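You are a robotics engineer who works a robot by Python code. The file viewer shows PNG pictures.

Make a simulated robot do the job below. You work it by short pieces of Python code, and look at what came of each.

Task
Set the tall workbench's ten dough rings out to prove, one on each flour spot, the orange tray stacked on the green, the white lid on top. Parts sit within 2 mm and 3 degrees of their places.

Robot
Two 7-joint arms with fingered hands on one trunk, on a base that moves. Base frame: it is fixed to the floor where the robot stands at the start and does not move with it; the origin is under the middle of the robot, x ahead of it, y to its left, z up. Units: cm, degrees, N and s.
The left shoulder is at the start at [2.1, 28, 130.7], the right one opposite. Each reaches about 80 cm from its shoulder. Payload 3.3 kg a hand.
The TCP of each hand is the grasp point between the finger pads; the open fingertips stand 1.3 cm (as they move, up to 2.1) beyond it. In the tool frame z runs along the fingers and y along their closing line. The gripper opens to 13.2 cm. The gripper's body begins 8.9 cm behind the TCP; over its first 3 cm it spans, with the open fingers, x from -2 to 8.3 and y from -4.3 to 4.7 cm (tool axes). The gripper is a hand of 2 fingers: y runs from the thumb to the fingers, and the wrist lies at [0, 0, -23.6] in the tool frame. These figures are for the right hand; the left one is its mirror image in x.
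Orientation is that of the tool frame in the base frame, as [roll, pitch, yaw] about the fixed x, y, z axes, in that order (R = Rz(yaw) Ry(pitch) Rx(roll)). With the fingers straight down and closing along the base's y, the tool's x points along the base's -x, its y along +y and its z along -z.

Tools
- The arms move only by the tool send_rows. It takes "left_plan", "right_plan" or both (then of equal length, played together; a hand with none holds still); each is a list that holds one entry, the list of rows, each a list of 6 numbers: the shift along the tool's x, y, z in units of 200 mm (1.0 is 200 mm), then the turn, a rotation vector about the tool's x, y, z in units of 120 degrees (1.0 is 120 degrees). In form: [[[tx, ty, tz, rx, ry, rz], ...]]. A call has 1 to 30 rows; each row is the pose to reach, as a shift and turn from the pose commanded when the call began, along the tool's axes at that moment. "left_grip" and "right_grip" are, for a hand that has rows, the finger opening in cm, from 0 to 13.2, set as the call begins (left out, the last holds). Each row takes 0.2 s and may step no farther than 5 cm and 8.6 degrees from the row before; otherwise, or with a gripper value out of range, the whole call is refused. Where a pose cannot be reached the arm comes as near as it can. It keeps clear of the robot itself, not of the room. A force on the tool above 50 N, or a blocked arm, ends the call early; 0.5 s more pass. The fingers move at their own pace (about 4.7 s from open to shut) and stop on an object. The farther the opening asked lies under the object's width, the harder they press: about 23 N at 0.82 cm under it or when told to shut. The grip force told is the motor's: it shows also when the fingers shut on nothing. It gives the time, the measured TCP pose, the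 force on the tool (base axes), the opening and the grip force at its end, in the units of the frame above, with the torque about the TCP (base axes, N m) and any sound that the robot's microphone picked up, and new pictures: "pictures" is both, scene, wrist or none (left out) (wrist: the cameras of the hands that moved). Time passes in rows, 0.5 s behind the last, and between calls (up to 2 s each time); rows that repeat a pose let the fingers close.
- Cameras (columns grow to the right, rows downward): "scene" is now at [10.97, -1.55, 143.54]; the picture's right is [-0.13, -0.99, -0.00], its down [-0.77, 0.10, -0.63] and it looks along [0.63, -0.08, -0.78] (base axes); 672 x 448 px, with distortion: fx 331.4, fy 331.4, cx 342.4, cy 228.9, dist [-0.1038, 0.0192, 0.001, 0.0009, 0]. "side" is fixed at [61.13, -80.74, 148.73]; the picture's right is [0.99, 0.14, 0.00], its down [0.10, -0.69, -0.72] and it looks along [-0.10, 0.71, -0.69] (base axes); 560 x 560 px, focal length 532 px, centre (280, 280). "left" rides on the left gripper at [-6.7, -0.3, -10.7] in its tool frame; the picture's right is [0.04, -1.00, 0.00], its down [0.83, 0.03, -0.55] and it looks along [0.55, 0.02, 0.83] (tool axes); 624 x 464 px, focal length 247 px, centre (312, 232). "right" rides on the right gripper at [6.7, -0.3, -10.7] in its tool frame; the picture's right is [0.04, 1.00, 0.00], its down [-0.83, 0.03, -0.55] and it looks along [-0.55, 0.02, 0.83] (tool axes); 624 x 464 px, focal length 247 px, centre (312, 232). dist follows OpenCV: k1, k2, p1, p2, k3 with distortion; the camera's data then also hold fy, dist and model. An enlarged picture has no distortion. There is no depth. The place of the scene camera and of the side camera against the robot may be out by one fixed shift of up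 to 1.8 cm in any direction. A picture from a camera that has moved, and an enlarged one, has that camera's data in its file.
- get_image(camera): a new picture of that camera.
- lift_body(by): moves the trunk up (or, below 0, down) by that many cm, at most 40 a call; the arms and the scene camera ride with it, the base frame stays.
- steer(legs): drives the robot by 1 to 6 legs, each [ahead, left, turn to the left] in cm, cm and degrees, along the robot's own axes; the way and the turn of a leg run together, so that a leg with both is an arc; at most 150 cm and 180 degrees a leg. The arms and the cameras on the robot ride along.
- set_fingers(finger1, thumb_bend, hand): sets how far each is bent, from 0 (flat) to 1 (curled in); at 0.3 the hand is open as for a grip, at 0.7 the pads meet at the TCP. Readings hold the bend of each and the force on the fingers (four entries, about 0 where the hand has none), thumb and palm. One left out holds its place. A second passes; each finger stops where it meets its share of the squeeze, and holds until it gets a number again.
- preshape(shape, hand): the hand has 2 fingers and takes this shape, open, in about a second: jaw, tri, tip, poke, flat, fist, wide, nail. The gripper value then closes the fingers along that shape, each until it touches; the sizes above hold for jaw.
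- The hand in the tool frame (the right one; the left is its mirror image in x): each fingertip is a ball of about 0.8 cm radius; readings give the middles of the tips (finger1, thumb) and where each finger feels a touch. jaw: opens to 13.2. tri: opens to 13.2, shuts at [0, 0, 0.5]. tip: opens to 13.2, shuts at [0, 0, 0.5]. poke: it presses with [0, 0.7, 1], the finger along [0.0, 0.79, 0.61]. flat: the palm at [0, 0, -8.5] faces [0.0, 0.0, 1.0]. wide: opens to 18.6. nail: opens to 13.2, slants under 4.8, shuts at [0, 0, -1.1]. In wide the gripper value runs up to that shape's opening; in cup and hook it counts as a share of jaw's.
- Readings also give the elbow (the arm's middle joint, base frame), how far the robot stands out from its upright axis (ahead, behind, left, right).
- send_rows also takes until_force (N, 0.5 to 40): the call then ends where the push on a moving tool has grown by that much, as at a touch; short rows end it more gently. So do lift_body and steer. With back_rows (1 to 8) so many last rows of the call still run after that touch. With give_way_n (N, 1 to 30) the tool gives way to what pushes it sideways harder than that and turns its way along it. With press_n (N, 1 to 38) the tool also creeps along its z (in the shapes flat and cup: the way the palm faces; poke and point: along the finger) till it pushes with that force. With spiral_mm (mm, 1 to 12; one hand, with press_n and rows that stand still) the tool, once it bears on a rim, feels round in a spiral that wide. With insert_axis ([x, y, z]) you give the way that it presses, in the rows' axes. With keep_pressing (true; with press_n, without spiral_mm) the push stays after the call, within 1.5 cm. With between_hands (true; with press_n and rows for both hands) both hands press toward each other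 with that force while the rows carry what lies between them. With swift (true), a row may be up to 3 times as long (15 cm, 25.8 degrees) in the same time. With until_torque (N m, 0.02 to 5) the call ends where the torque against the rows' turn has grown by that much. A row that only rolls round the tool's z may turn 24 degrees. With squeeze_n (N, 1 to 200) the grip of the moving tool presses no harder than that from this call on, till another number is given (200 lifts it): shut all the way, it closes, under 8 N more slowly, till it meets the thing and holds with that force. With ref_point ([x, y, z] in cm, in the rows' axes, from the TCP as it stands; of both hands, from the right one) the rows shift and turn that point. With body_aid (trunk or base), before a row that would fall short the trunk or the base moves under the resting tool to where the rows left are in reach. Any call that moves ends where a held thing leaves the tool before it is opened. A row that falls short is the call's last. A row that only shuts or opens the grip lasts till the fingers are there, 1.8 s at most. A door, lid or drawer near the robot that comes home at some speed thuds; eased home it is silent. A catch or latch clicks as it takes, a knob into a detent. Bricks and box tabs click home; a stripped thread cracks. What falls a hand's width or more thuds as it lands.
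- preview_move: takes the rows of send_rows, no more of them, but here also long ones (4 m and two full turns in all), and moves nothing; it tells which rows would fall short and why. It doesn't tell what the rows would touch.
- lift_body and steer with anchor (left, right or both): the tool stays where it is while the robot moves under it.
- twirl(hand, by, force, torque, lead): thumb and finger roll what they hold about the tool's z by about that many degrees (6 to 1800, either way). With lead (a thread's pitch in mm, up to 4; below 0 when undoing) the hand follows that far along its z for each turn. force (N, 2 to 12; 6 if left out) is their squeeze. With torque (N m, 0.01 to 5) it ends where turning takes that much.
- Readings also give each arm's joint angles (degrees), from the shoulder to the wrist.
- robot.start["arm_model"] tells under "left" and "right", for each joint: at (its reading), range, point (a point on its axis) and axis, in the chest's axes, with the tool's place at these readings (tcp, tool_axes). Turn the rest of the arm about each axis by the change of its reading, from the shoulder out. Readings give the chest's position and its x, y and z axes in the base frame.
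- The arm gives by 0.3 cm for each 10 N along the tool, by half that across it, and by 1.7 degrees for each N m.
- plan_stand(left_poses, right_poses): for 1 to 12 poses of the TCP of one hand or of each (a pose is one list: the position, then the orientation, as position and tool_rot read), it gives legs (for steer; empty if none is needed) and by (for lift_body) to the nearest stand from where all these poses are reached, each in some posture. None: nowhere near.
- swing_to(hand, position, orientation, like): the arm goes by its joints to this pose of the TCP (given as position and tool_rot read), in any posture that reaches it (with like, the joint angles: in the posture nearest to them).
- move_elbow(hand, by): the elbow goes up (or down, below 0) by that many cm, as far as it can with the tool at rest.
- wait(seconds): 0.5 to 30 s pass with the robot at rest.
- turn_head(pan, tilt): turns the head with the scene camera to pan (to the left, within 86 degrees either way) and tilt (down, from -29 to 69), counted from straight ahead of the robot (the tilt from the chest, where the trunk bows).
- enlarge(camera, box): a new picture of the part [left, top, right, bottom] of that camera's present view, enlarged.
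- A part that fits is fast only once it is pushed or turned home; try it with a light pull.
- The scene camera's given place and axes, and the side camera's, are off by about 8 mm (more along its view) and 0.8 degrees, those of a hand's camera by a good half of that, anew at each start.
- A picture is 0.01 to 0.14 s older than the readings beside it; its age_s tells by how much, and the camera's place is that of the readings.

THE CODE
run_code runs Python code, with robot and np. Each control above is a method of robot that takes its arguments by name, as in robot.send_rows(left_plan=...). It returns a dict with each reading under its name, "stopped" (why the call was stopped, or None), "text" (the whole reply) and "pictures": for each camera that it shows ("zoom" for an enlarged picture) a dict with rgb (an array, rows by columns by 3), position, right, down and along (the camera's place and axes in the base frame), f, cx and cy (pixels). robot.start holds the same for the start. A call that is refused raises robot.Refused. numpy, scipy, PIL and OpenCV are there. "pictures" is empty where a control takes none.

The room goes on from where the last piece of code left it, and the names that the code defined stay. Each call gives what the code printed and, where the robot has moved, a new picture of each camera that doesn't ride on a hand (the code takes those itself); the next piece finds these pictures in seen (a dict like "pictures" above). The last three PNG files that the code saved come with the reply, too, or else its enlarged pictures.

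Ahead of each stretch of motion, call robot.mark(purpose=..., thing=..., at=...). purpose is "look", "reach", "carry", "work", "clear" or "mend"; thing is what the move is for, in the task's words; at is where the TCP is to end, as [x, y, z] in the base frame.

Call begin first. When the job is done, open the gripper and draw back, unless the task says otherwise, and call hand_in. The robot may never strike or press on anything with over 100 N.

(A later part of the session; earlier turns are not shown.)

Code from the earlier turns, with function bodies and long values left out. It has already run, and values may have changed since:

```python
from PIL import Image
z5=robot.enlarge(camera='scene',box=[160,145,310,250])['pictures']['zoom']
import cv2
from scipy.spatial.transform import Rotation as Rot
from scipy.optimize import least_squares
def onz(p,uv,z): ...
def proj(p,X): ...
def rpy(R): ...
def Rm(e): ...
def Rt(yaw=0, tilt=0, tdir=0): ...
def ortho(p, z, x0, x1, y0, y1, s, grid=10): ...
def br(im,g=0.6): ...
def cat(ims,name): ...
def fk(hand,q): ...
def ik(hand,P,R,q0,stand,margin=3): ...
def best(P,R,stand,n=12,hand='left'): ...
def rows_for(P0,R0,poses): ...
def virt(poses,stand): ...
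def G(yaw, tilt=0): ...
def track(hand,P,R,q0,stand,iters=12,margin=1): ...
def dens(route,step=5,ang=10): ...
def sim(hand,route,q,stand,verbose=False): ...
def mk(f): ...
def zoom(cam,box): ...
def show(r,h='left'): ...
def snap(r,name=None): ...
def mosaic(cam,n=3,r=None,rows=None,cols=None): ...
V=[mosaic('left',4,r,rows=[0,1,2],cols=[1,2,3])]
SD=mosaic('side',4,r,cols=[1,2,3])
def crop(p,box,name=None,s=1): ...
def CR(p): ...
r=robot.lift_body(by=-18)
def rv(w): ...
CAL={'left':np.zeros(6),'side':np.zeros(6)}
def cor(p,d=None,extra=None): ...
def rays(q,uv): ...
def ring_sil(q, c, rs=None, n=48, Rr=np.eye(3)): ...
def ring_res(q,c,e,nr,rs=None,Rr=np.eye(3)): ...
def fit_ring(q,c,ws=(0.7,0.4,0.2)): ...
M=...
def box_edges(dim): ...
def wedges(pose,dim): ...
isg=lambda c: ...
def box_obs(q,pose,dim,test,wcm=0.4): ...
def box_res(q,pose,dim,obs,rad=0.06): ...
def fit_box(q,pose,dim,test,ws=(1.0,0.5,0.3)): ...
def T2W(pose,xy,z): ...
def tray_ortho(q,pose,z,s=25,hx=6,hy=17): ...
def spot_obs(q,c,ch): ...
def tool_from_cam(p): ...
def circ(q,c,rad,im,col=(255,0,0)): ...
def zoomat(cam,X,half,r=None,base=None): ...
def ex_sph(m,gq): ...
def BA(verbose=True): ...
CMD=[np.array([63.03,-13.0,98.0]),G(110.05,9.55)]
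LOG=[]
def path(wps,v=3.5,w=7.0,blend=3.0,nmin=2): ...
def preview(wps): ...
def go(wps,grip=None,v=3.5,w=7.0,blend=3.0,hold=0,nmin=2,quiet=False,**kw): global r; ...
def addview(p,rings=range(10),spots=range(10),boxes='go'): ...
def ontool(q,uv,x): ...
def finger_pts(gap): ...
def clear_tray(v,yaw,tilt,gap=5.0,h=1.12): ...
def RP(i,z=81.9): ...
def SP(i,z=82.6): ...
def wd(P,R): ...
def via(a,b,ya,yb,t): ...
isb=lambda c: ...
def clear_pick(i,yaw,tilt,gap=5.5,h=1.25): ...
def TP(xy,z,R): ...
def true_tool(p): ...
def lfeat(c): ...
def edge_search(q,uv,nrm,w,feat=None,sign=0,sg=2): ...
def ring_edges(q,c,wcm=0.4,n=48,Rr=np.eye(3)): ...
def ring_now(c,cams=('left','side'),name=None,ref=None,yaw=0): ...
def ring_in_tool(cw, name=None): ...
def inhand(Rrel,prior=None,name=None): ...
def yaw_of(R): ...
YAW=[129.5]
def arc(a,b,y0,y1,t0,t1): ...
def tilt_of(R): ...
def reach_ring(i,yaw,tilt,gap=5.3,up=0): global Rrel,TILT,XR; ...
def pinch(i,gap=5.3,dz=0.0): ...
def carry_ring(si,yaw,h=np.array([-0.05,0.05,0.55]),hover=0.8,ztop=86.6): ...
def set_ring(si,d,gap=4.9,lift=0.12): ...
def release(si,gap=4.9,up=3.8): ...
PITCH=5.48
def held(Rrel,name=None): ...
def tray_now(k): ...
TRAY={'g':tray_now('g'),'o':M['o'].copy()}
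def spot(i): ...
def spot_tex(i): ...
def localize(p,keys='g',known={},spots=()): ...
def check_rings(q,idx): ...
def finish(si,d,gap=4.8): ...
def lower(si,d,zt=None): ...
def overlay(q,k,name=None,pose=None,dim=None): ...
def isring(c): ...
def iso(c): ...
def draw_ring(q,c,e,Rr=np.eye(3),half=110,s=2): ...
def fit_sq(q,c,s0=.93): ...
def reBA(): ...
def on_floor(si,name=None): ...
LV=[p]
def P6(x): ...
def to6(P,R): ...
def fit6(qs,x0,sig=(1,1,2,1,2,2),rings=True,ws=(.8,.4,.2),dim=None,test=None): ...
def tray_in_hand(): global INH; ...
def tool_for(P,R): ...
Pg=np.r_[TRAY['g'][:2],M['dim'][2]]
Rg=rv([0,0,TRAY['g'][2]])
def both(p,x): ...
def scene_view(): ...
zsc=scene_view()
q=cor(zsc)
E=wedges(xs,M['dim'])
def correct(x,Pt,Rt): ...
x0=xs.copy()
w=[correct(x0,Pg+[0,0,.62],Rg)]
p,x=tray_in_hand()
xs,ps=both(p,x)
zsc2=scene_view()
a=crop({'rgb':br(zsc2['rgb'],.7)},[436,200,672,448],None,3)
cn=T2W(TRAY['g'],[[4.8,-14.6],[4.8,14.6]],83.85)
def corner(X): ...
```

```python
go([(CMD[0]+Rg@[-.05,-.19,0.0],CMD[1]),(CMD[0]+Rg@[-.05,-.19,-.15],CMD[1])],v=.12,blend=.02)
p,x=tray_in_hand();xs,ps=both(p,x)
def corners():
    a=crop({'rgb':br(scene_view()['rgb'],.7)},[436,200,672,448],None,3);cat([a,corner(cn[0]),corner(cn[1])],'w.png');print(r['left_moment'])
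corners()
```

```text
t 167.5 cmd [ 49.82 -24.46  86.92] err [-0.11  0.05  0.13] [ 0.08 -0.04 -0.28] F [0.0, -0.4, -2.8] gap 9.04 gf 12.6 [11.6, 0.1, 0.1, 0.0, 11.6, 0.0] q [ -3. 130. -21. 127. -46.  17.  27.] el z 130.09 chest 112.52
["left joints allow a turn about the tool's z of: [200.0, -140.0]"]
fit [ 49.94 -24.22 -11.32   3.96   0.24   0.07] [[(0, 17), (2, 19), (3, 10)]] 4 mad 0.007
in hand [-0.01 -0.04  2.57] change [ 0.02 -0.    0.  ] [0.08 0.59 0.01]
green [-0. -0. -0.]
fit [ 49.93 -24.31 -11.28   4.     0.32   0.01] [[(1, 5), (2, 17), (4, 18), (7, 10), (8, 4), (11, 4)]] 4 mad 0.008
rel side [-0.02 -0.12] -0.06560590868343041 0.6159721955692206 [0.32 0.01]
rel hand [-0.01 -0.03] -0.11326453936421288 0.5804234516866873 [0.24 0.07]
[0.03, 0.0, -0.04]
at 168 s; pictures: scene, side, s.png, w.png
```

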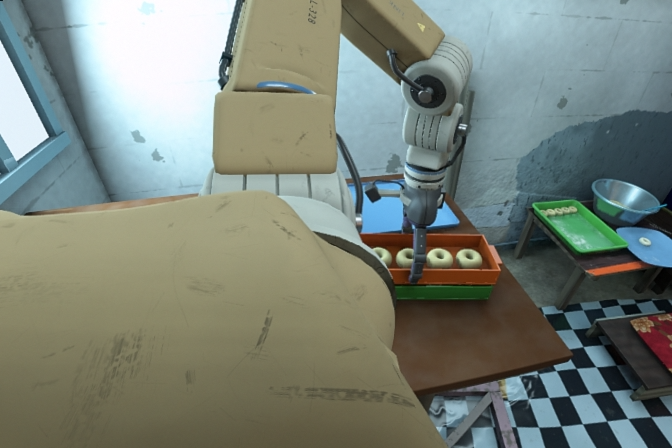

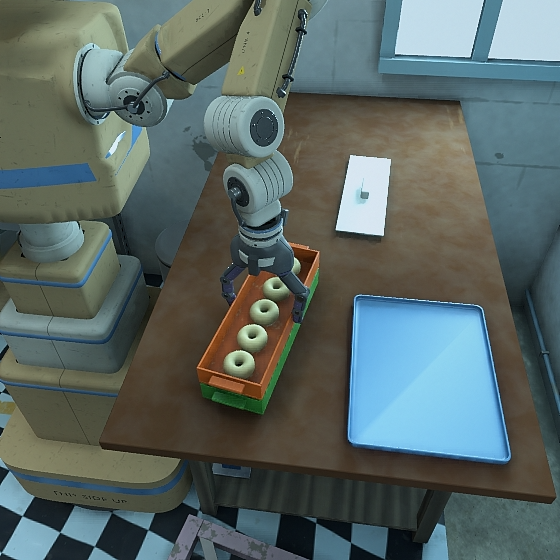

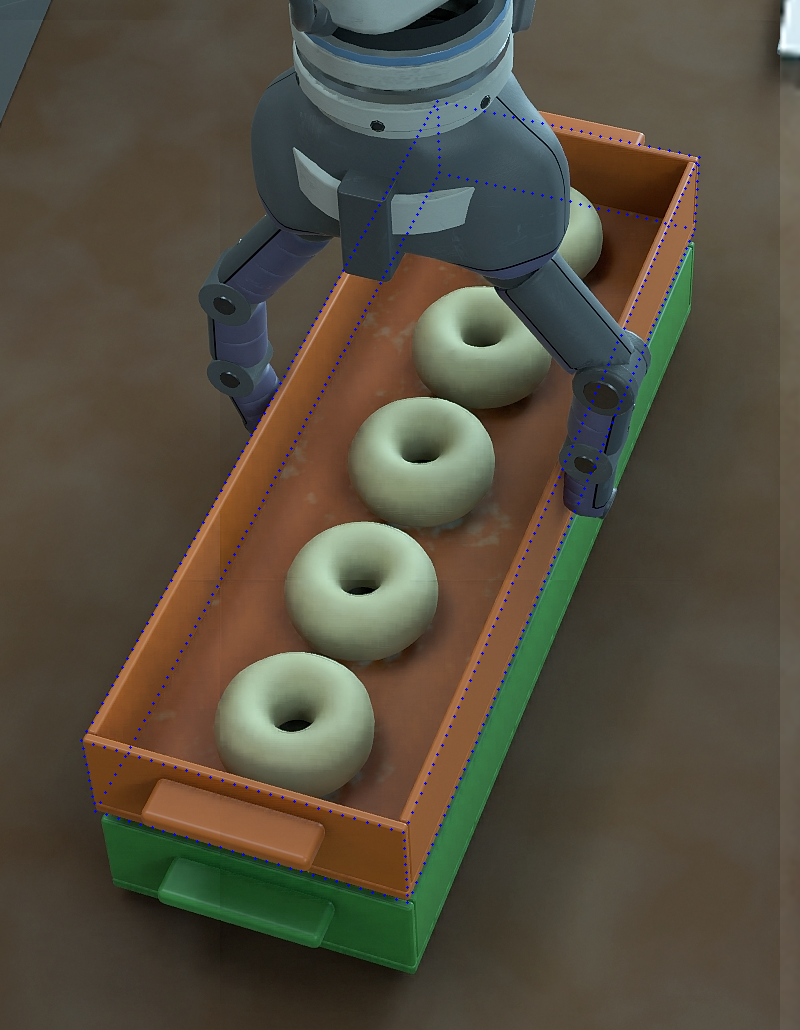

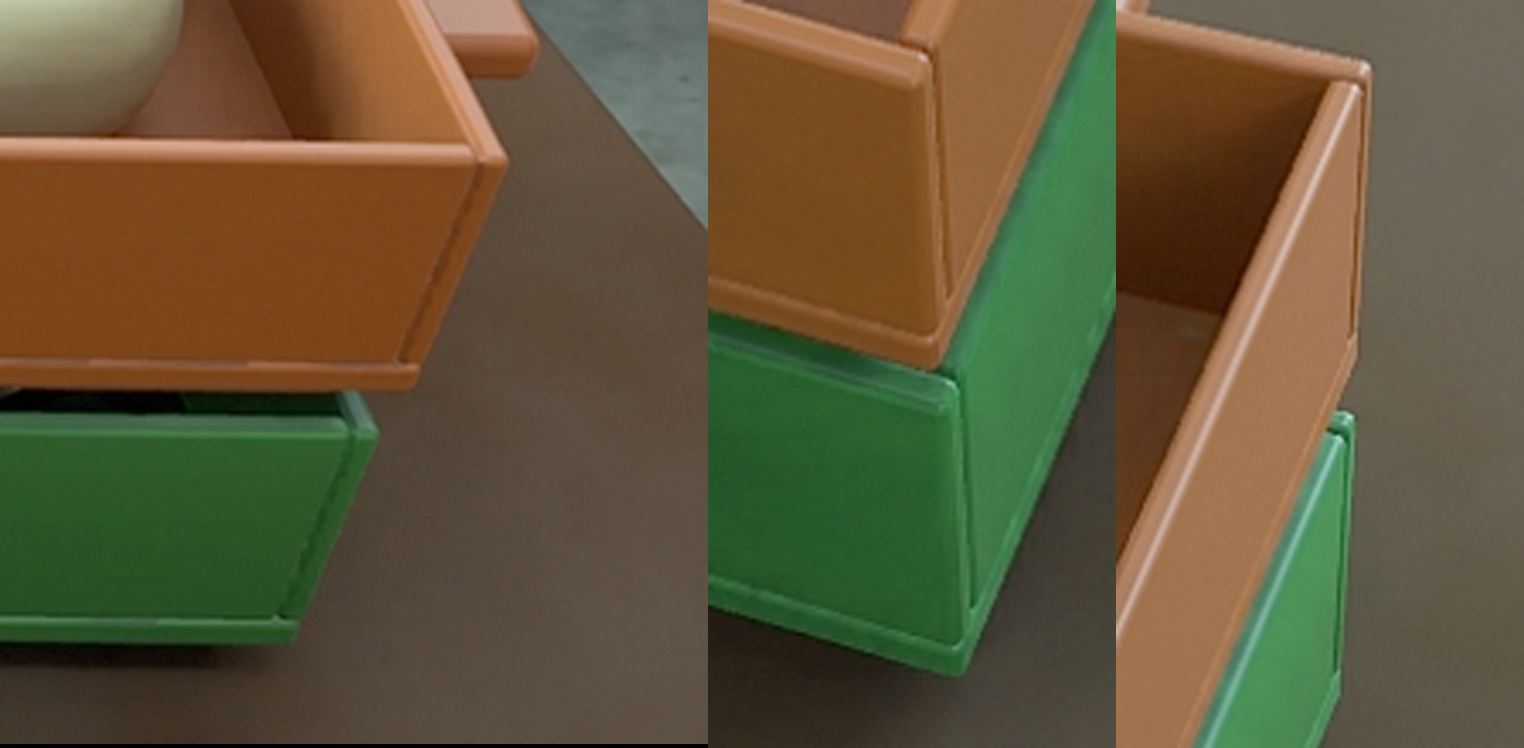

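```python
a=CMD[0]+Rg@[0.01,.11,-.08]
go([(a,CMD[1]),(a+[0,0,-.42],CMD[1])],v=.15,blend=.02,until_force=5)
p,x=tray_in_hand();xs,ps=both(p,x);corners()
```

```text
t 169.3 cmd [ 49.85 -24.35  86.42] err [-0.16  0.1  -0.03] [ 0.08 -0.04 -0.28] F [-0.4, 0.0, -2.4] gap 9.02 gf 11.8 [11.8, 0.1, 0.0, 0.1, 11.5, 0.0] q [ -4. 129. -21. 127. -46.  16.  26.] el z 129.76 chest 112.52
["left joints allow a turn about the tool's z of: [200.0, -140.0]"]
fit [ 50.04 -24.23 -11.24   3.32   0.27   0.01] [[(0, 18), (2, 19), (3, 10)]] 4 mad 0.007
in hand [-0.02 -0.04  2.57] change [-0. -0. -0.] [ 0.03 -0.1  -0.01]
green [-0.   -0.   -0.01]
fit [ 49.92 -24.22 -11.29   3.41   0.31   0.01] [[(1, 5), (2, 17), (4, 18), (7, 10), (8, 4), (11, 4)]] 4 mad 0.008
rel side [-0.04 -0.02] -0.07861546984403134 0.021563657294271454 [0.31 0.01]
rel hand [ 0.08 -0.01] -0.032071201532934523 -0.05938543327283208 [0.27 0.01]
[-0.02, 0.04, 0.0]
at 169 s; pictures: scene, side, s.png, w.png
```

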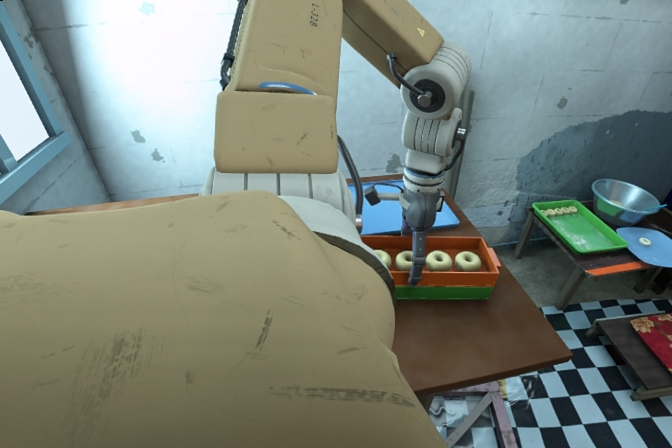

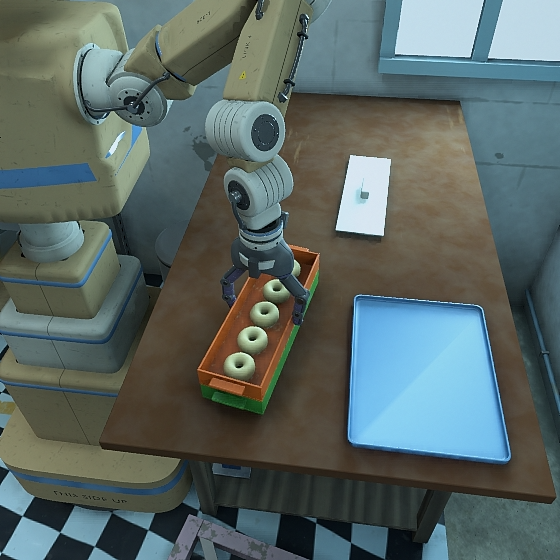

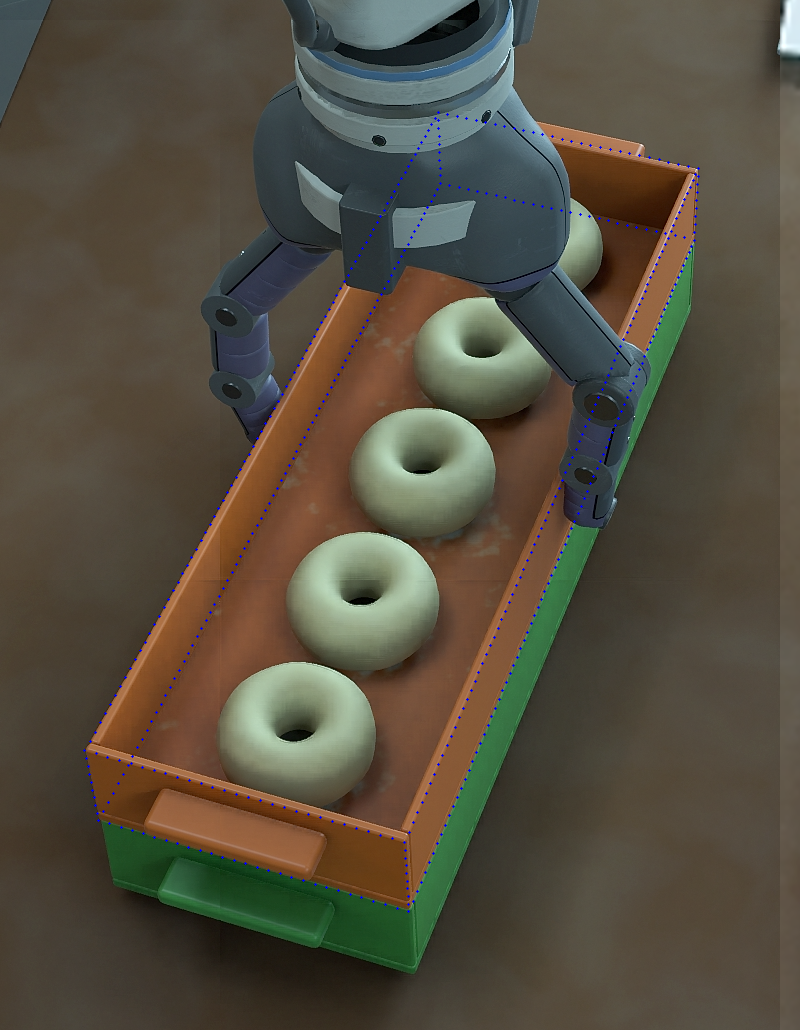

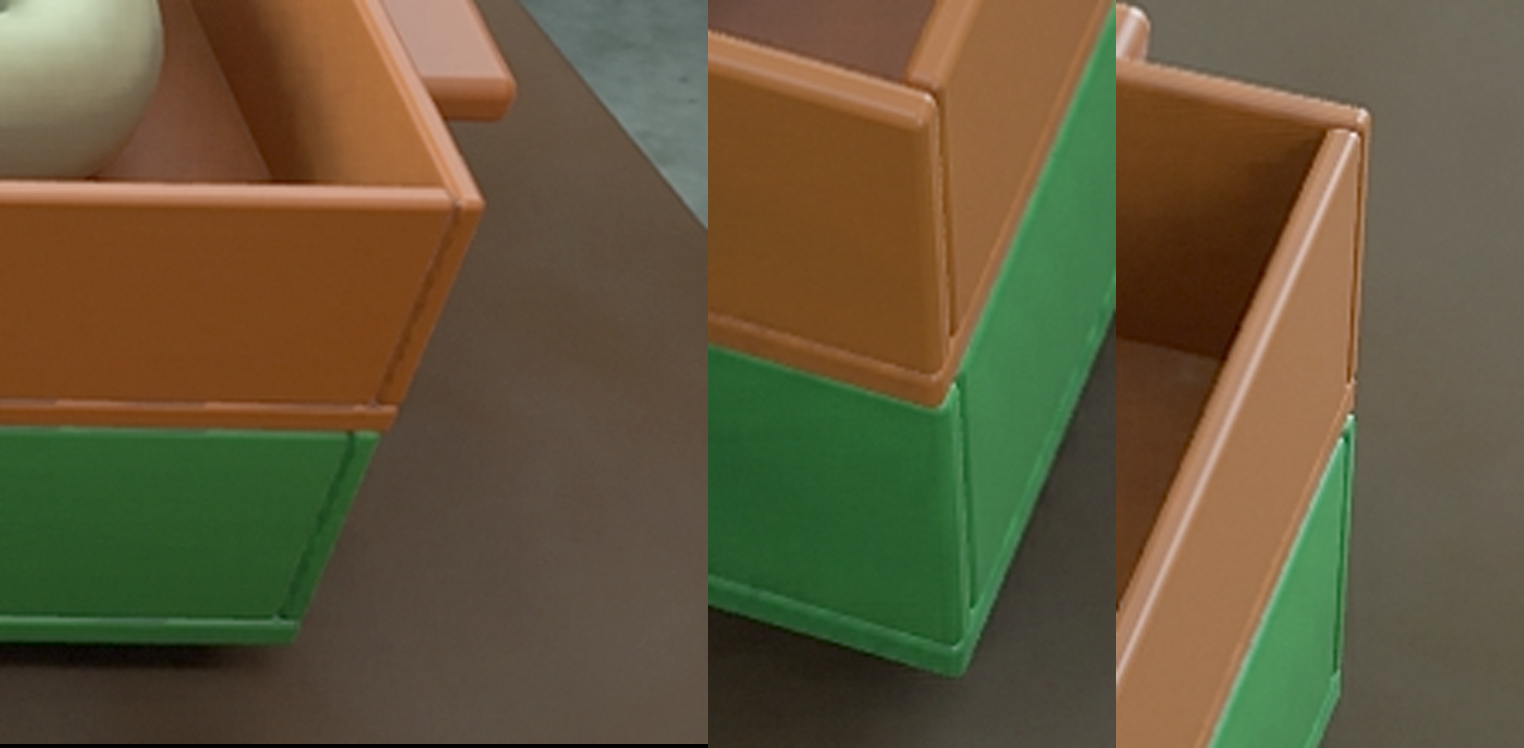

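```python
go([(CMD[0]+Rg@[0.01,.02,-.08],CMD[1])],nmin=1)
robot.mark(purpose='clear',thing='orange tray',at=list(CMD[0]+[0,0,4]))
go([tuple(CMD)],grip=10.8,nmin=1)
go([(CMD[0]+[0,0,4],CMD[1])],v=2)
YAW[0]=90+TRAY['g'][2]
ps=mosaic('side',5,rows=[1,2,3],cols=[1,2,3]);qs=cor(ps)
print(fit_box(qs,TRAY['g'],M['dim'],isg,(.3,.15))[0]-TRAY['g'])
xo=fit6([qs],np.r_[TRAY['g'],3.38,0,0],sig=(1,1,2,.03,.2,.2));print('rel',(np.r_[xo[:2]-TRAY['g'][:2],0]@Rg)[:2],xo[2]-TRAY['g'][2]);corners()
isw=lambda c:(c[...,2]>c[...,0]*1.03)&(c[...,2]>70)|(c.min(-1)>200)
qsL=[cor(SD),cor(V[6]),cor(V[7])]+[cor(LV[k]) for k in (0,1,5)]
lp=np.array([66.1,17.4,-3.0]);ld=np.array([4.8,14.6,80.9,80.5])
for w in (1,.5,.25):
    obs=[(q,box_obs(q,lp,ld,isw,w)) for q in qsL]
    s=least_squares(lambda x:np.r_[np.concatenate([box_res(q,x[:3],x[3:],o) for q,o in obs]),0.05*(x[6]-80.47)],np.r_[lp,ld],loss='cauchy',f_scale=w/6);lp,ld=s.x[:3],s.x[3:]
print(lp,ld,[[(a,len(b)) for a,b in o] for q,o in obs],np.median(np.abs(s.fun)))
cat([tray_ortho(q,lp,ld[2],22) for q in qsL[:4]]+[tray_ortho(z5,lp,ld[2],22)],'s.png')
```

```text
t 170.2 cmd [ 49.87 -24.34  86.34] err [-0.08  0.08 -0.07] [ 0.06 -0.14 -0.28] F [1.1, 1.0, 0.1] gap 9.0 gf 11.5 [11.0, 0.1, 0.0, 0.1, 11.5, 0.0] q [ -4. 129. -20. 126. -46.  16.  26.] el z 129.96 chest 112.53
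["left joints allow a turn about the tool's z of: [200.0, -140.0]"]
t 172.2 cmd [ 49.87 -24.34  86.34] err [0.   0.07 0.19] [ 0.08 -0.04 -0.28] F [-0.7, 0.3, 0.0] gap 10.8 gf 0.1 [0.1, 0.0, 0.0, 0.0, 0.1, 0.0] q [ -4. 129. -21. 127. -46.  16.  26.] el z 129.77 chest 112.52
["left joints allow a turn about the tool's z of: [200.0, -140.0]"]
t 173.3 cmd [ 49.87 -24.34  90.34] err [-0.04  0.07 -0.19] [-0.02 -0.02 -0.18] F [0.1, -0.4, -0.5] gap 10.82 gf 0.0 [0.0, 0.0, 0.0, 0.0, 0.1, 0.1] q [  2. 133. -21. 127. -48.  23.  26.] el z 131.76 chest 112.52
["left joints allow a turn about the tool's z of: [200.0, -140.0]"]
[-0.01 -0.01 -0.  ]
fit [ 49.98 -24.28 -11.27   3.36   0.13   0.05] [[(1, 5), (2, 22), (4, 19), (7, 10), (8, 3), (11, 4)]] 4 mad 0.008
rel [ 0.03 -0.08] -0.053489236221320624
[0.01, -0.02, 0.02]
[65.48 18.63 -3.73] [ 4.79 14.62 80.75 80.47] [[(0, 24), (1, 10), (2, 24), (7, 2)], [(1, 8), (4, 17)], [(1, 10), (4, 16)], [(3, 5), (4, 7)], [(3, 4), (4, 2)], [(3, 5), (4, 9)]] 0.005046863255895741
at 173 s; pictures: scene, side, w.png, s.png
```

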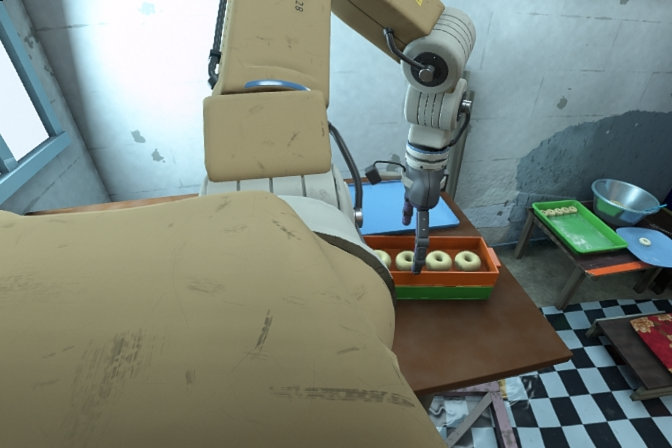

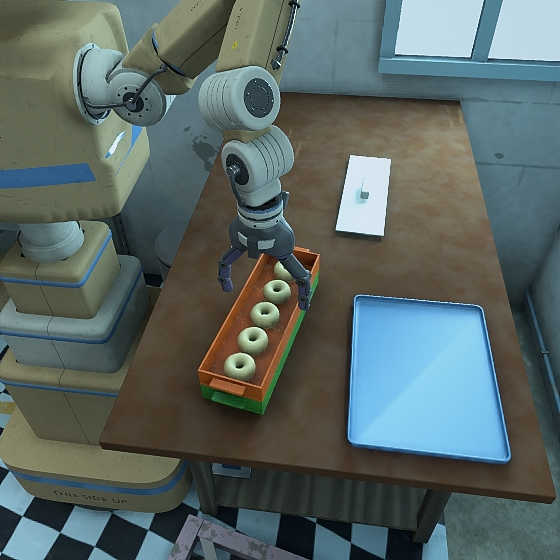

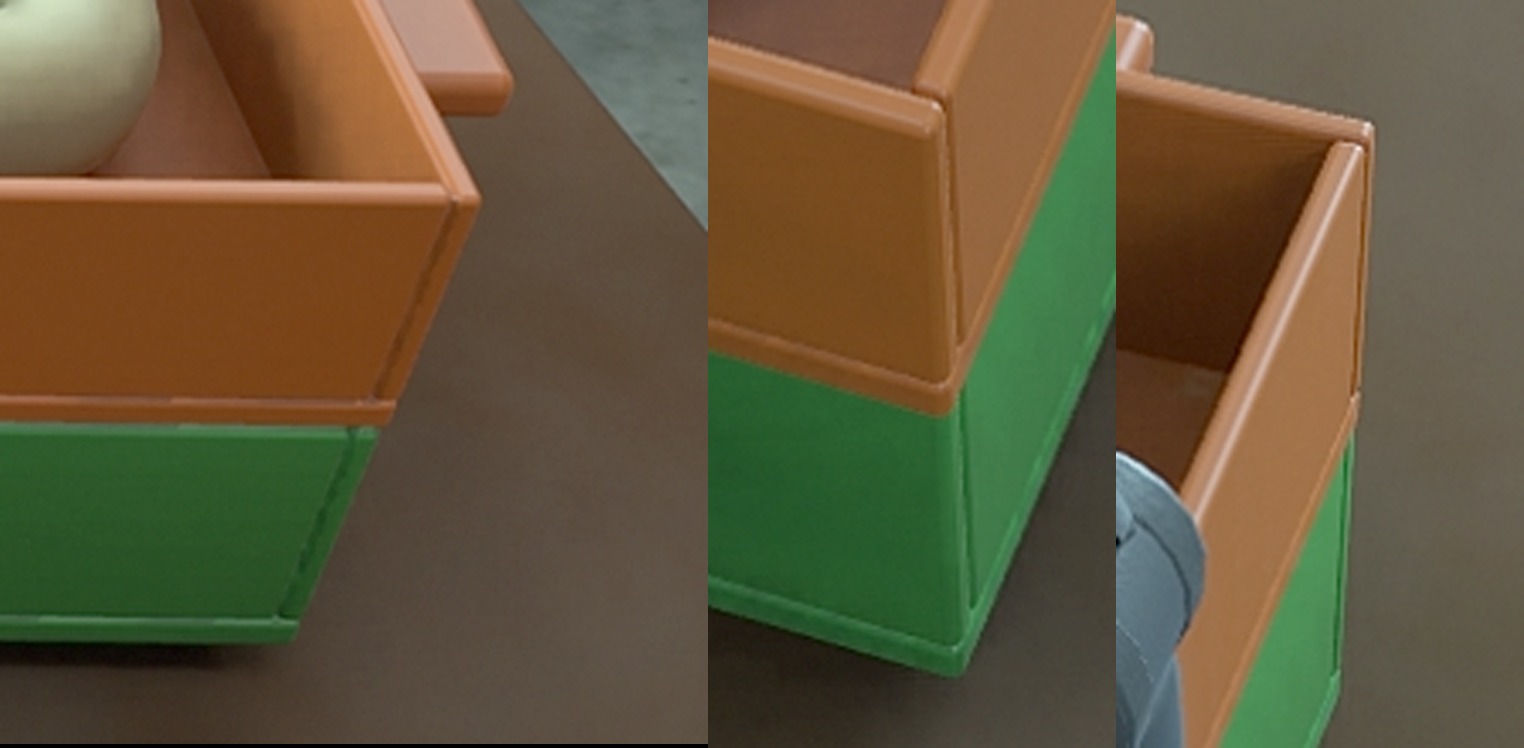

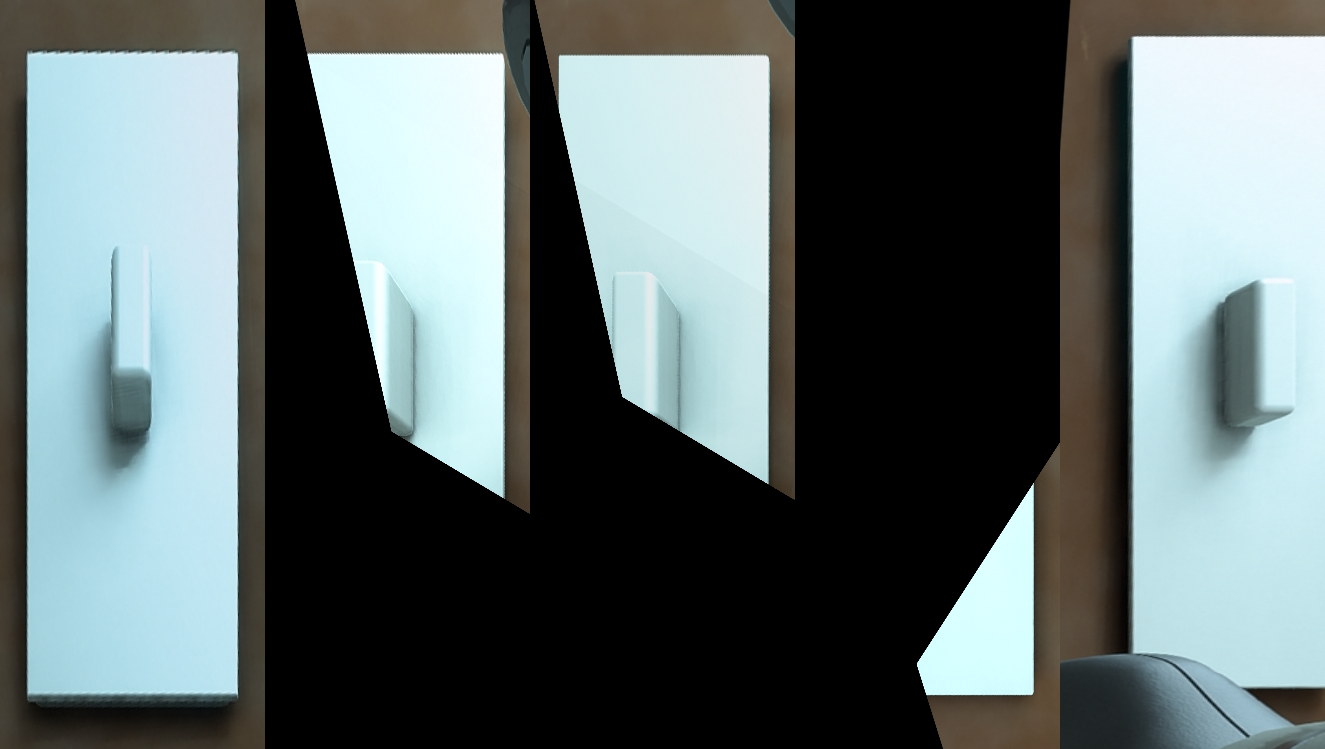

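```python
STK=np.r_[xo[:3],3.38,0,0]
def check_top(q,x):
    P,R=P6(x)
    for i in range(5):
        c=P+R@[0,(i-2)*PITCH,M['zf'][0]-M['dim'][3]+.97];f=fit_ring(q,c,(.4,.2))
        if f: print('  ring',i+5,((f[0]-c)@R)[:2],(np.abs(f[3])<.06).sum(),'med %.3f sd %.3f'%(np.median(f[3]),np.std(f[3])))
x1=fit6([qs],STK,sig=(1,1,2,.002,.01,.01),rings=False);check_top(qs,x1);STK=x1
p=mosaic('left',2,r);x2=fit6([cor(p)],STK,sig=(1,1,2,.3,.3,.3),rings=False);check_top(cor(p),x2)
yl=90+lp[2];c=np.r_[lp[:2]+[-.1,.03],82.55];Rl=G(yl)
gl=np.r_[STK[:2],89.3]
w=[(c+[-2,-6,6],Rl),(c+[0,0,3],Rl),(c,Rl),(c+[0,0,4],Rl),(c+[-2,-10,9],Rl),(gl+[0,0,2.3],G(90+STK[2])),(gl,G(90+STK[2]))]
print(preview(w))
```

```text
fit [ 49.99 -24.29 -11.23   3.38   0.    -0.  ] [[(1, 5), (2, 22), (4, 19), (7, 10), (8, 3), (11, 4)]] 0 mad 0.003
  ring 5 [-0.02  0.05] 39 med 0.002 sd 0.034
  ring 6 [ 0.01 -0.12] 41 med 0.009 sd 0.044
  ring 7 [-0.09 -0.05] 42 med 0.009 sd 0.043
  ring 8 [ 0.05 -0.09] 46 med 0.008 sd 0.030
  ring 9 [0.02 0.08] 16 med 0.006 sd 0.059
fit [ 50.01 -24.28 -11.26   3.56   0.01   0.6 ] [[(0, 18), (2, 20), (3, 9)]] 0 mad 0.002
  ring 5 [-0.03  0.09] 39 med 0.005 sd 0.047
  ring 6 [ 0.   -0.03] 44 med 0.013 sd 0.029
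  ring 7 [-0.1   0.02] 48 med 0.008 sd 0.015
  ring 8 [ 0.04 -0.04] 48 med -0.000 sd 0.009
  ring 9 [0.04 0.17] 15 med -0.002 sd 0.011
left hand would fall short: row 1, 2, 3, 4, 5, 6 (row 1: joint 2, 5 at its end (1 is at the shoulder); short by 11.2 cm and 2.0 degrees; another posture of the arm reaches the last pose; with body_aid the robot looks for a place from which the rows are in reach)
at 173 s; pictures: scene, side, 744_zoom.png, 745_zoom.png, 746_zoom.png
```

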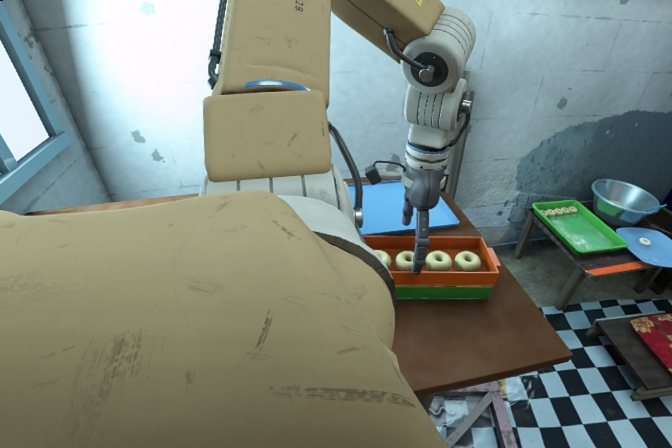

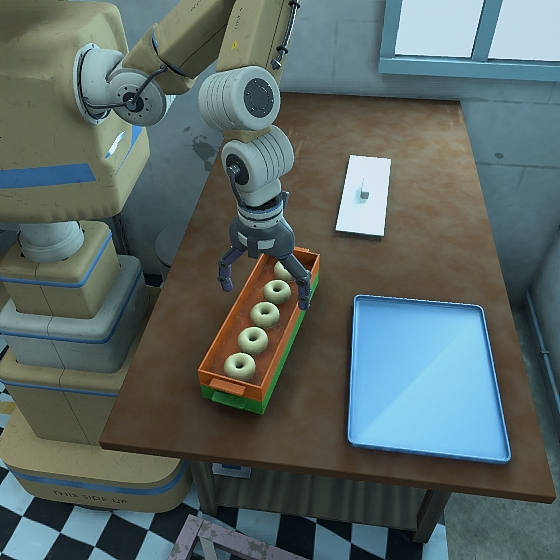

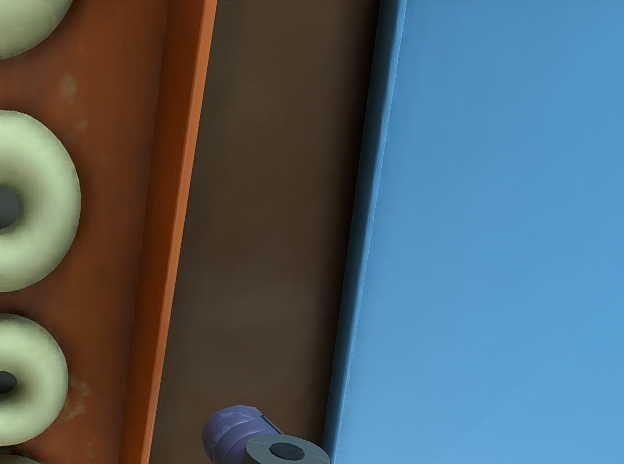

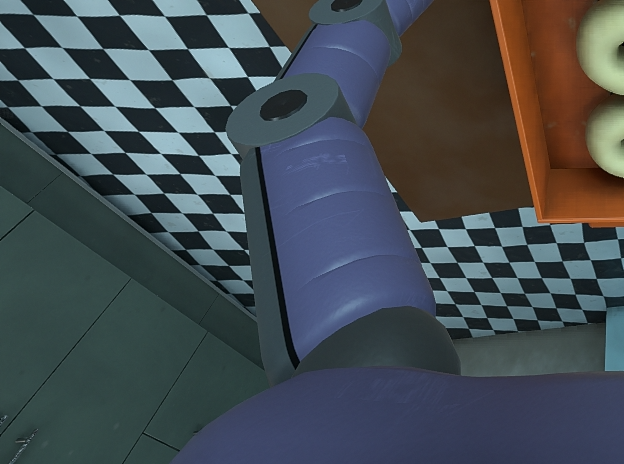

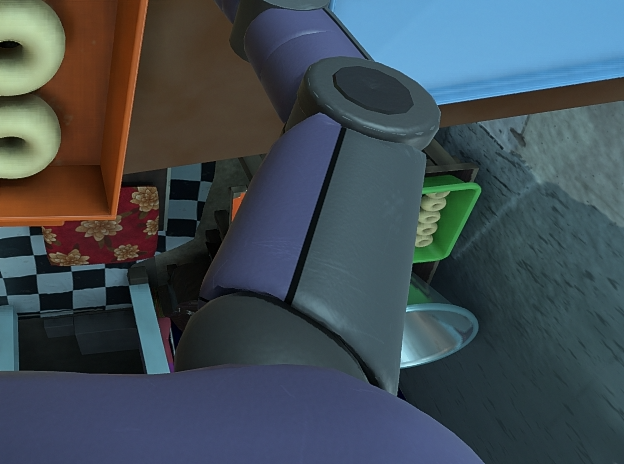

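```python
for up in (0,5,8,11,14):
  for t in (0,10,18):
    Rl=G(yl,t);u=np.array([0,0,up])
    w=[(np.array([67,-6,90])+u*.4,Rl),(c+[1,-4,6],Rl),(c+[0,0,3],Rl),(c,Rl),(c+[0,0,4],Rl),(np.array([68,4,91]),Rl),(np.array([64,-12,91.6]),Rl),(gl+[0,0,2.3],G(90+STK[2],t)),(gl,G(90+STK[2],t))]
    print(up,t,preview([(P-u,R) for P,R in w])[:150])
Image.fromarray(np.zeros((8,8,3),np.uint8)).save('w.png')
```

```text
0 0 every row is in reach
0 10 every row is in reach
0 18 every row is in reach
5 0 every row is in reach
5 10 every row is in reach
5 18 every row is in reach
8 0 every row is in reach
8 10 every row is in reach
8 18 every row is in reach
11 0 every row is in reach
11 10 every row is in reach
11 18 every row is in reach
14 0 every row is in reach
14 10 every row is in reach
14 18 every row is in reach
at 173 s; pictures: scene, side, w.png
```

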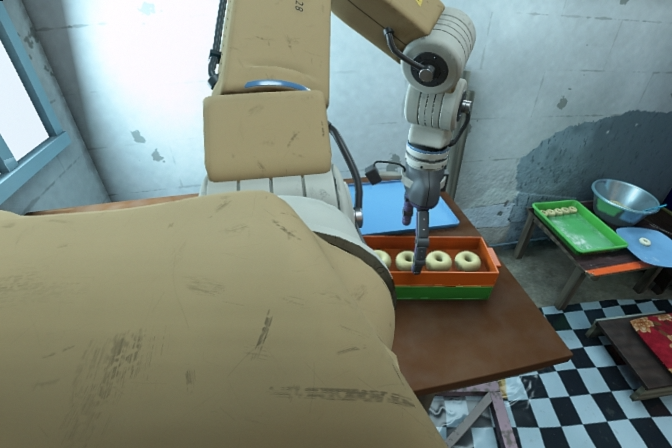

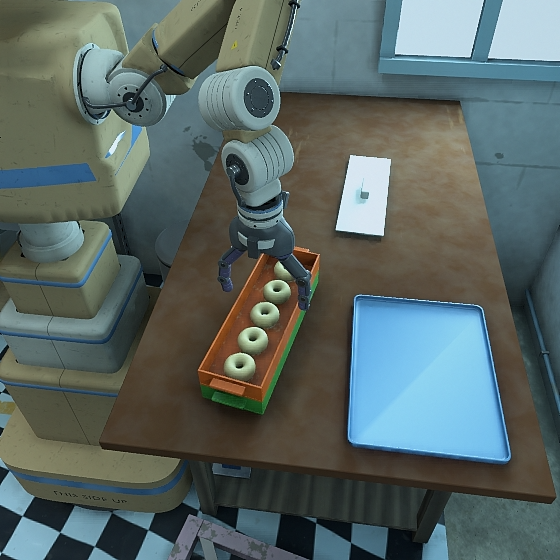

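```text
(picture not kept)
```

```python
Rl=G(yl)
w=[(np.array([68,-6,89]),Rl),(c+[1.5,-5,3.8],Rl),(c+[0,0,2.6],Rl),(c+[0,0,.05],Rl)]
pv=preview(path(w,4,7,1.5));print(pv);assert pv.startswith('every')
robot.mark(purpose='reach',thing='white lid',at=list(c))
go(w,grip=3.4,v=4,blend=1.5)
p=mosaic('left',2,r);q=cor(p);Pn,Rn=tool_from_cam(p)
xl=fit6([q],np.r_[lp,0,0,0],sig=(.3,.3,.3,.2,.1,.1),rings=False,dim=ld,test=isw)
P,R=P6(xl);INH=(Rn.T@(P-Pn),Rn.T@R);print(INH[0],rpy(INH[1]))
cat([cv2.resize(overlay(q,'o',pose=xl,dim=ld),None,fx=.7,fy=.7,interpolation=cv2.INTER_AREA),zoomat('side',c,47)['rgb']],'w.png')
```

```text
every row is in reach
t 177.4 cmd [65.38 18.66 82.6 ] err [ 0.03  0.15 -0.14] [ 0.09 -0.21 -0.07] F [0.6, -0.4, -0.3] gap 3.33 gf 0.0 [0.0, 0.0, 0.1, 0.1, 0.0, 0.0] q [  51.  142. -126.   88.  -25.   33.  -48.] el z 125.61 chest 112.57
["left joints allow a turn about the tool's z of: [150.0, -230.0]"]
fit [65.46 18.73 -3.68 -0.1   0.01  0.03] [[(0, 17), (2, 17), (3, 10)]] 0 mad 0.001
[0.24 0.07 1.98] [179.87  -0.13 -90.09]
at 177 s; pictures: scene, side, w.png
```

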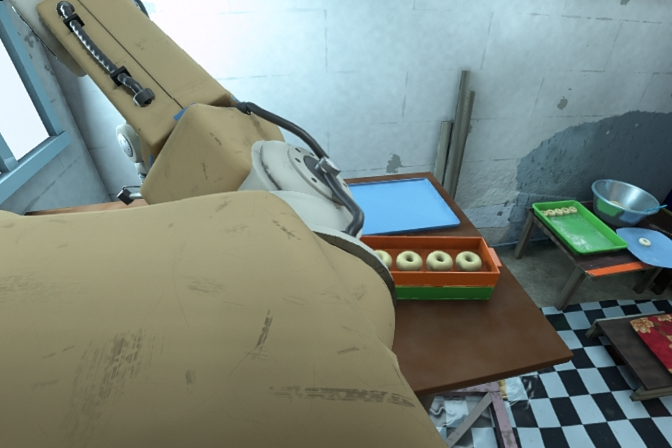

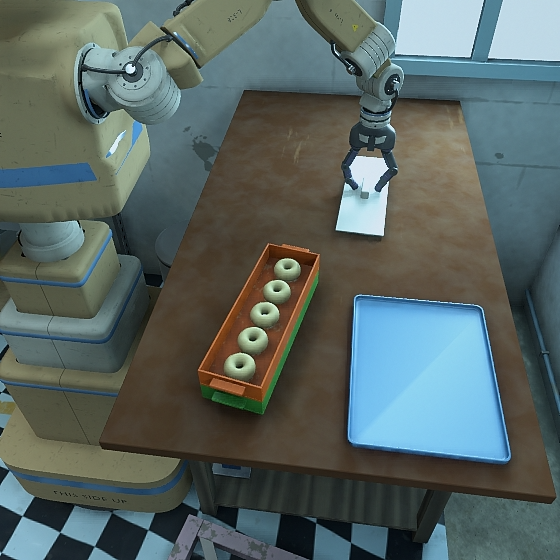

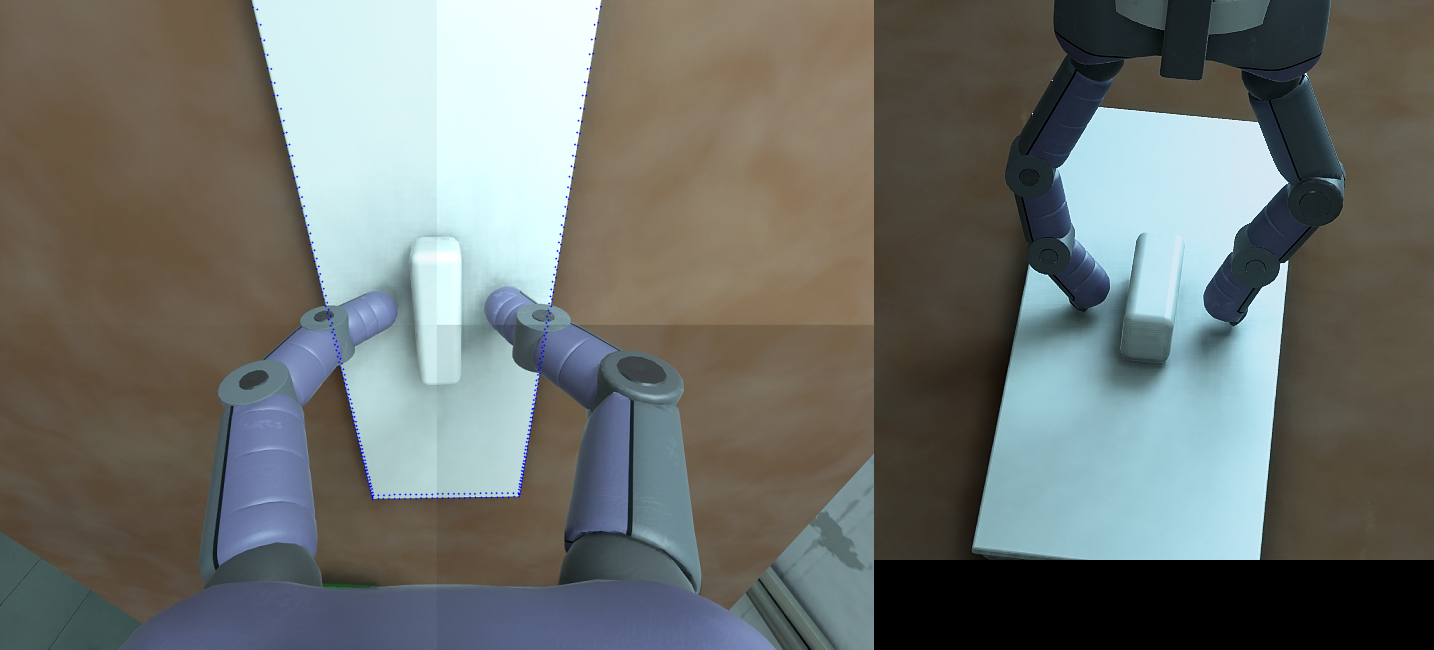

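```python
def lid_in_hand():
    global INH
    p=mosaic('left',2,r);Pn,Rn=tool_from_cam(p);x=fit6([cor(p)],to6(Pn+Rn@INH[0],Rn@INH[1]),sig=(.2,.3,2,.15,3,.5),rings=False,dim=ld,test=isw);P,R=P6(x);new=(Rn.T@(P-Pn),Rn.T@R)
    print('in hand',new[0],'change',new[0]-INH[0],Rot.from_matrix(new[1]@INH[1].T).as_rotvec(degrees=True));INH=new;return p,x
ps=mosaic('side',5,rows=[2,3],cols=[1,2]);qs=cor(ps);STK=fit6([qs],STK,sig=(1,1,2,.002,.01,.01),rings=False);check_top(qs,STK)
go([(CMD[0]+Rl@[0.19,0.04,0],Rl)],grip=0.8,squeeze_n=18,nmin=1,hold=5);print(r['left_fingertips'],r.get('left_touch'))
p,x=lid_in_hand()
robot.mark(purpose='carry',thing='white lid',at=list(gl))
go([(CMD[0]+[0,0,1.5],CMD[1])],v=0.6)
p,x=lid_in_hand();Image.fromarray(cv2.resize(overlay(cor(p),'o',pose=x,dim=ld),None,fx=.7,fy=.7,interpolation=cv2.INTER_AREA)).save('w.png')
```

```text
fit [ 49.99 -24.28 -11.23   3.38   0.01  -0.  ] [[(1, 10), (2, 24), (4, 24), (7, 10), (8, 3), (11, 4)]] 0 mad 0.003
  ring 5 [-0.02  0.04] 39 med 0.003 sd 0.035
  ring 6 [ 0.01 -0.12] 42 med 0.010 sd 0.043
  ring 7 [-0.09 -0.06] 43 med 0.010 sd 0.040
  ring 8 [ 0.05 -0.1 ] 46 med 0.011 sd 0.025
  ring 9 [0.02 0.12] 41 med 0.014 sd 0.046
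t 178.7 cmd [65.33 18.47 82.6 ] err [ 0.02  0.2  -0.12] [ 0.09 -0.11 -0.07] F [0.3, -0.7, -0.2] gap 1.53 gf 17.6 [16.0, 0.1, 0.0, 0.0, 16.1, 0.0] q [  51.  142. -126.   89.  -25.   32.  -48.] el z 125.77 chest 112.57
["left joints allow a turn about the tool's z of: [150.0, -230.0]"]
[[-0.04, 1.4, 0.54], [-0.02, -1.38, 0.36]] [[0.0, 0.93, 0.53], [-0.03, -0.87, 0.38]]
fit [65.47 18.67 -3.81  0.1   0.1  -0.15] [[(0, 16), (2, 17), (3, 10)]] 0 mad 0.001
in hand [-0.02 -0.01  2.  ] change [-0.26 -0.08  0.02] [ 0.07 -0.02  0.02]
t 180.0 cmd [65.33 18.47 84.1 ] err [ 0.05 -0.04  0.05] [ 0.09 -0.21 -0.07] F [-0.2, 0.3, -0.7] gap 1.53 gf 17.9 [16.3, 0.1, 0.1, 0.0, 16.2, 0.1] q [  48.  143. -124.   90.  -26.   34.  -48.] el z 126.93 chest 112.57
["left joints allow a turn about the tool's z of: [150.0, -230.0]"]
fit [65.58 18.6  -3.8   1.63  0.25 -0.61] [[(0, 16), (2, 17), (3, 10)]] 0 mad 0.001
in hand [-0.03 -0.02  2.  ] change [-0.01 -0.01  0.  ] [ 0.52 -0.   -0.  ]
at 180 s; pictures: scene, side, w.png
```

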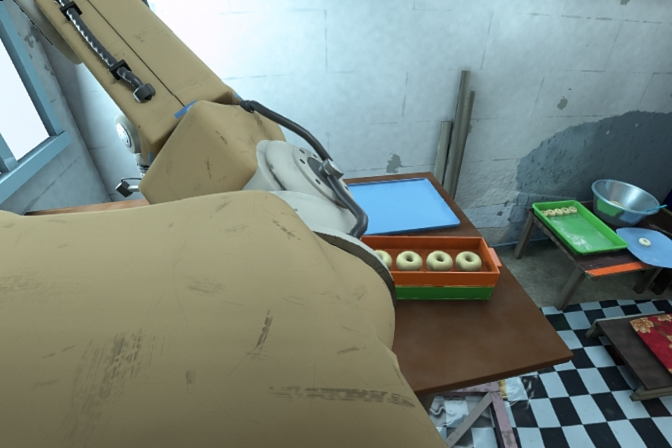

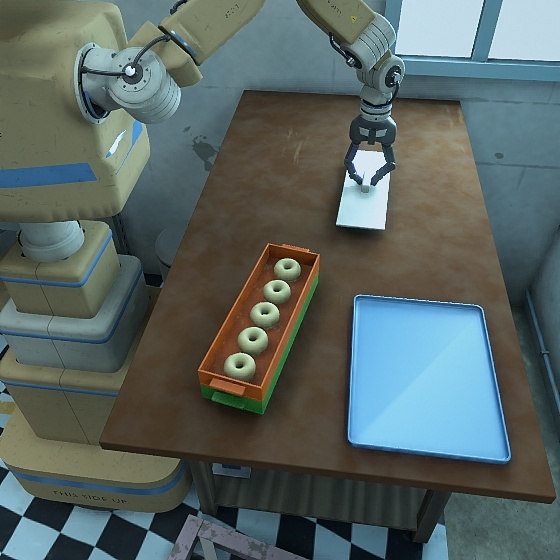

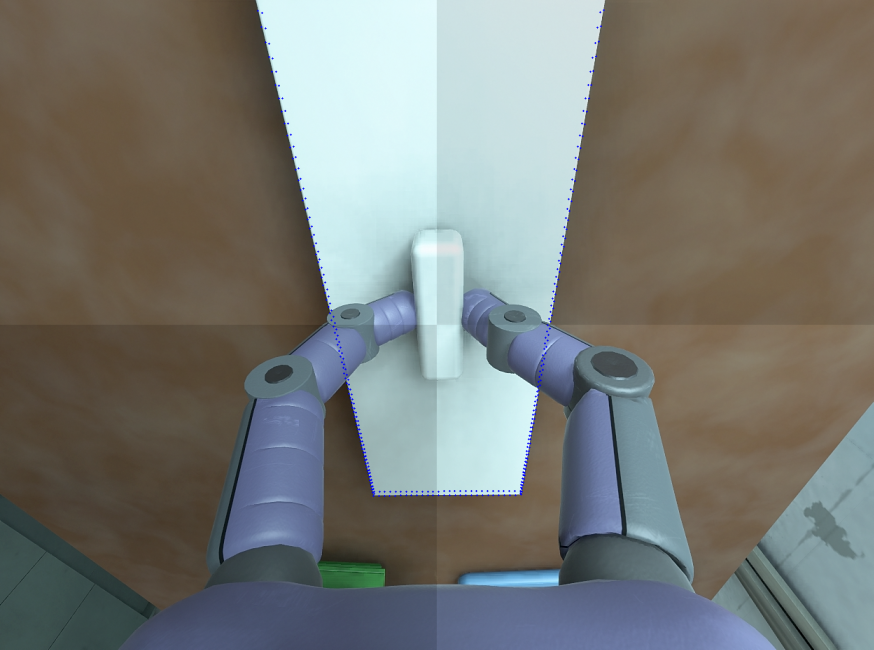

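```python
Pl=np.r_[STK[:2]+[-.005,.03],M['dim'][2]+3.38];Rlg=rv([0,0,STK[2]]);goal,Rgo=tool_for(Pl,Rlg);goal[:2]+=[-.06,-.08];print(goal,rpy(Rgo))
w=[(CMD[0]+[1,-2,2.5],Rl),(np.array([68,4,91.5]),Rl),(np.array([64,-12,92.2]),Rl),(goal+[0,0,2.7],Rgo),(goal+[0,0,1.4],Rgo)]
pv=preview(path(w,3,7,1.8));print(pv);assert pv.startswith('every')
go(w,v=3,blend=1.8)
cn=T2W(STK[:3],[[4.8,-14.6],[4.8,14.6]],86.2)
def lid_now():
    p,x=lid_in_hand();ps=mosaic('side',5,rows=[1,2,3],cols=[1,2]);qs=cor(ps)
    print('green',fit_box(qs,TRAY['g'],M['dim'],isg,(.3,.15))[0]-TRAY['g'])
    x[3]=(x[3]+(CMD[0][2]+r['left_position'][2])/2*2-2*(INH[0][2]+ld[3]))/3
    xs=fit6([qs],x,sig=(1,1,2,.08,.3,.3),rings=False,dim=ld,test=isw)
    for nm,y in (('side',xs),('hand',x)): print('rel',nm,(np.r_[y[:2]-STK[:2],0]@Rlg)[:2],round(y[2]-STK[2],2),round(y[3]+ld[3]-Pl[2],2),y[4:])
    crop({'rgb':overlay(qs,'o',pose=xs,dim=ld)},[900,1100,1700,2130],'s.png',.8)
    z=zoom('scene',[400,228,515,305]);a=crop({'rgb':br(z['rgb'],.7)},[420,160,672,448],None,2.6);cat([a,corner(cn[0]),corner(cn[1])],'w.png');return xs,x
xs,x=lid_now()
```

```text
[ 49.91 -24.36  89.23] [ 179.53    0.1  -101.31]
every row is in reach
t 184.7 cmd [ 49.91 -24.36  90.63] err [0.08 0.09 0.12] [-0.09  0.05  0.11] F [-1.0, -0.4, -1.0] gap 1.53 gf 17.8 [16.2, 0.0, 0.1, 0.1, 16.3, 0.0] q [  5. 131. -20. 126. -52.  24.  25.] el z 130.91 chest 112.61
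["left joints allow a turn about the tool's z of: [200.0, -150.0]"]
fit [ 49.98 -24.68 -11.07   8.32  -0.1    2.92] [[(0, 17), (2, 17), (3, 8)]] 0 mad 0.002
in hand [ 0.32 -0.11  1.99] change [ 0.34 -0.09 -0.01] [-2.89  0.04  0.01]
green [-0.01 -0.01 -0.01]
fit [ 50.08 -24.34 -10.94   8.19  -0.09  -0.26] [[(1, 9), (2, 17), (4, 24), (7, 10)]] 0 mad 0.002
rel side [ 0.1  -0.04] 0.29 1.43 [-0.09 -0.26]
rel hand [ 0.07 -0.39] 0.16 1.5 [-0.1   2.92]
at 185 s; pictures: scene, side, s.png, w.png
```

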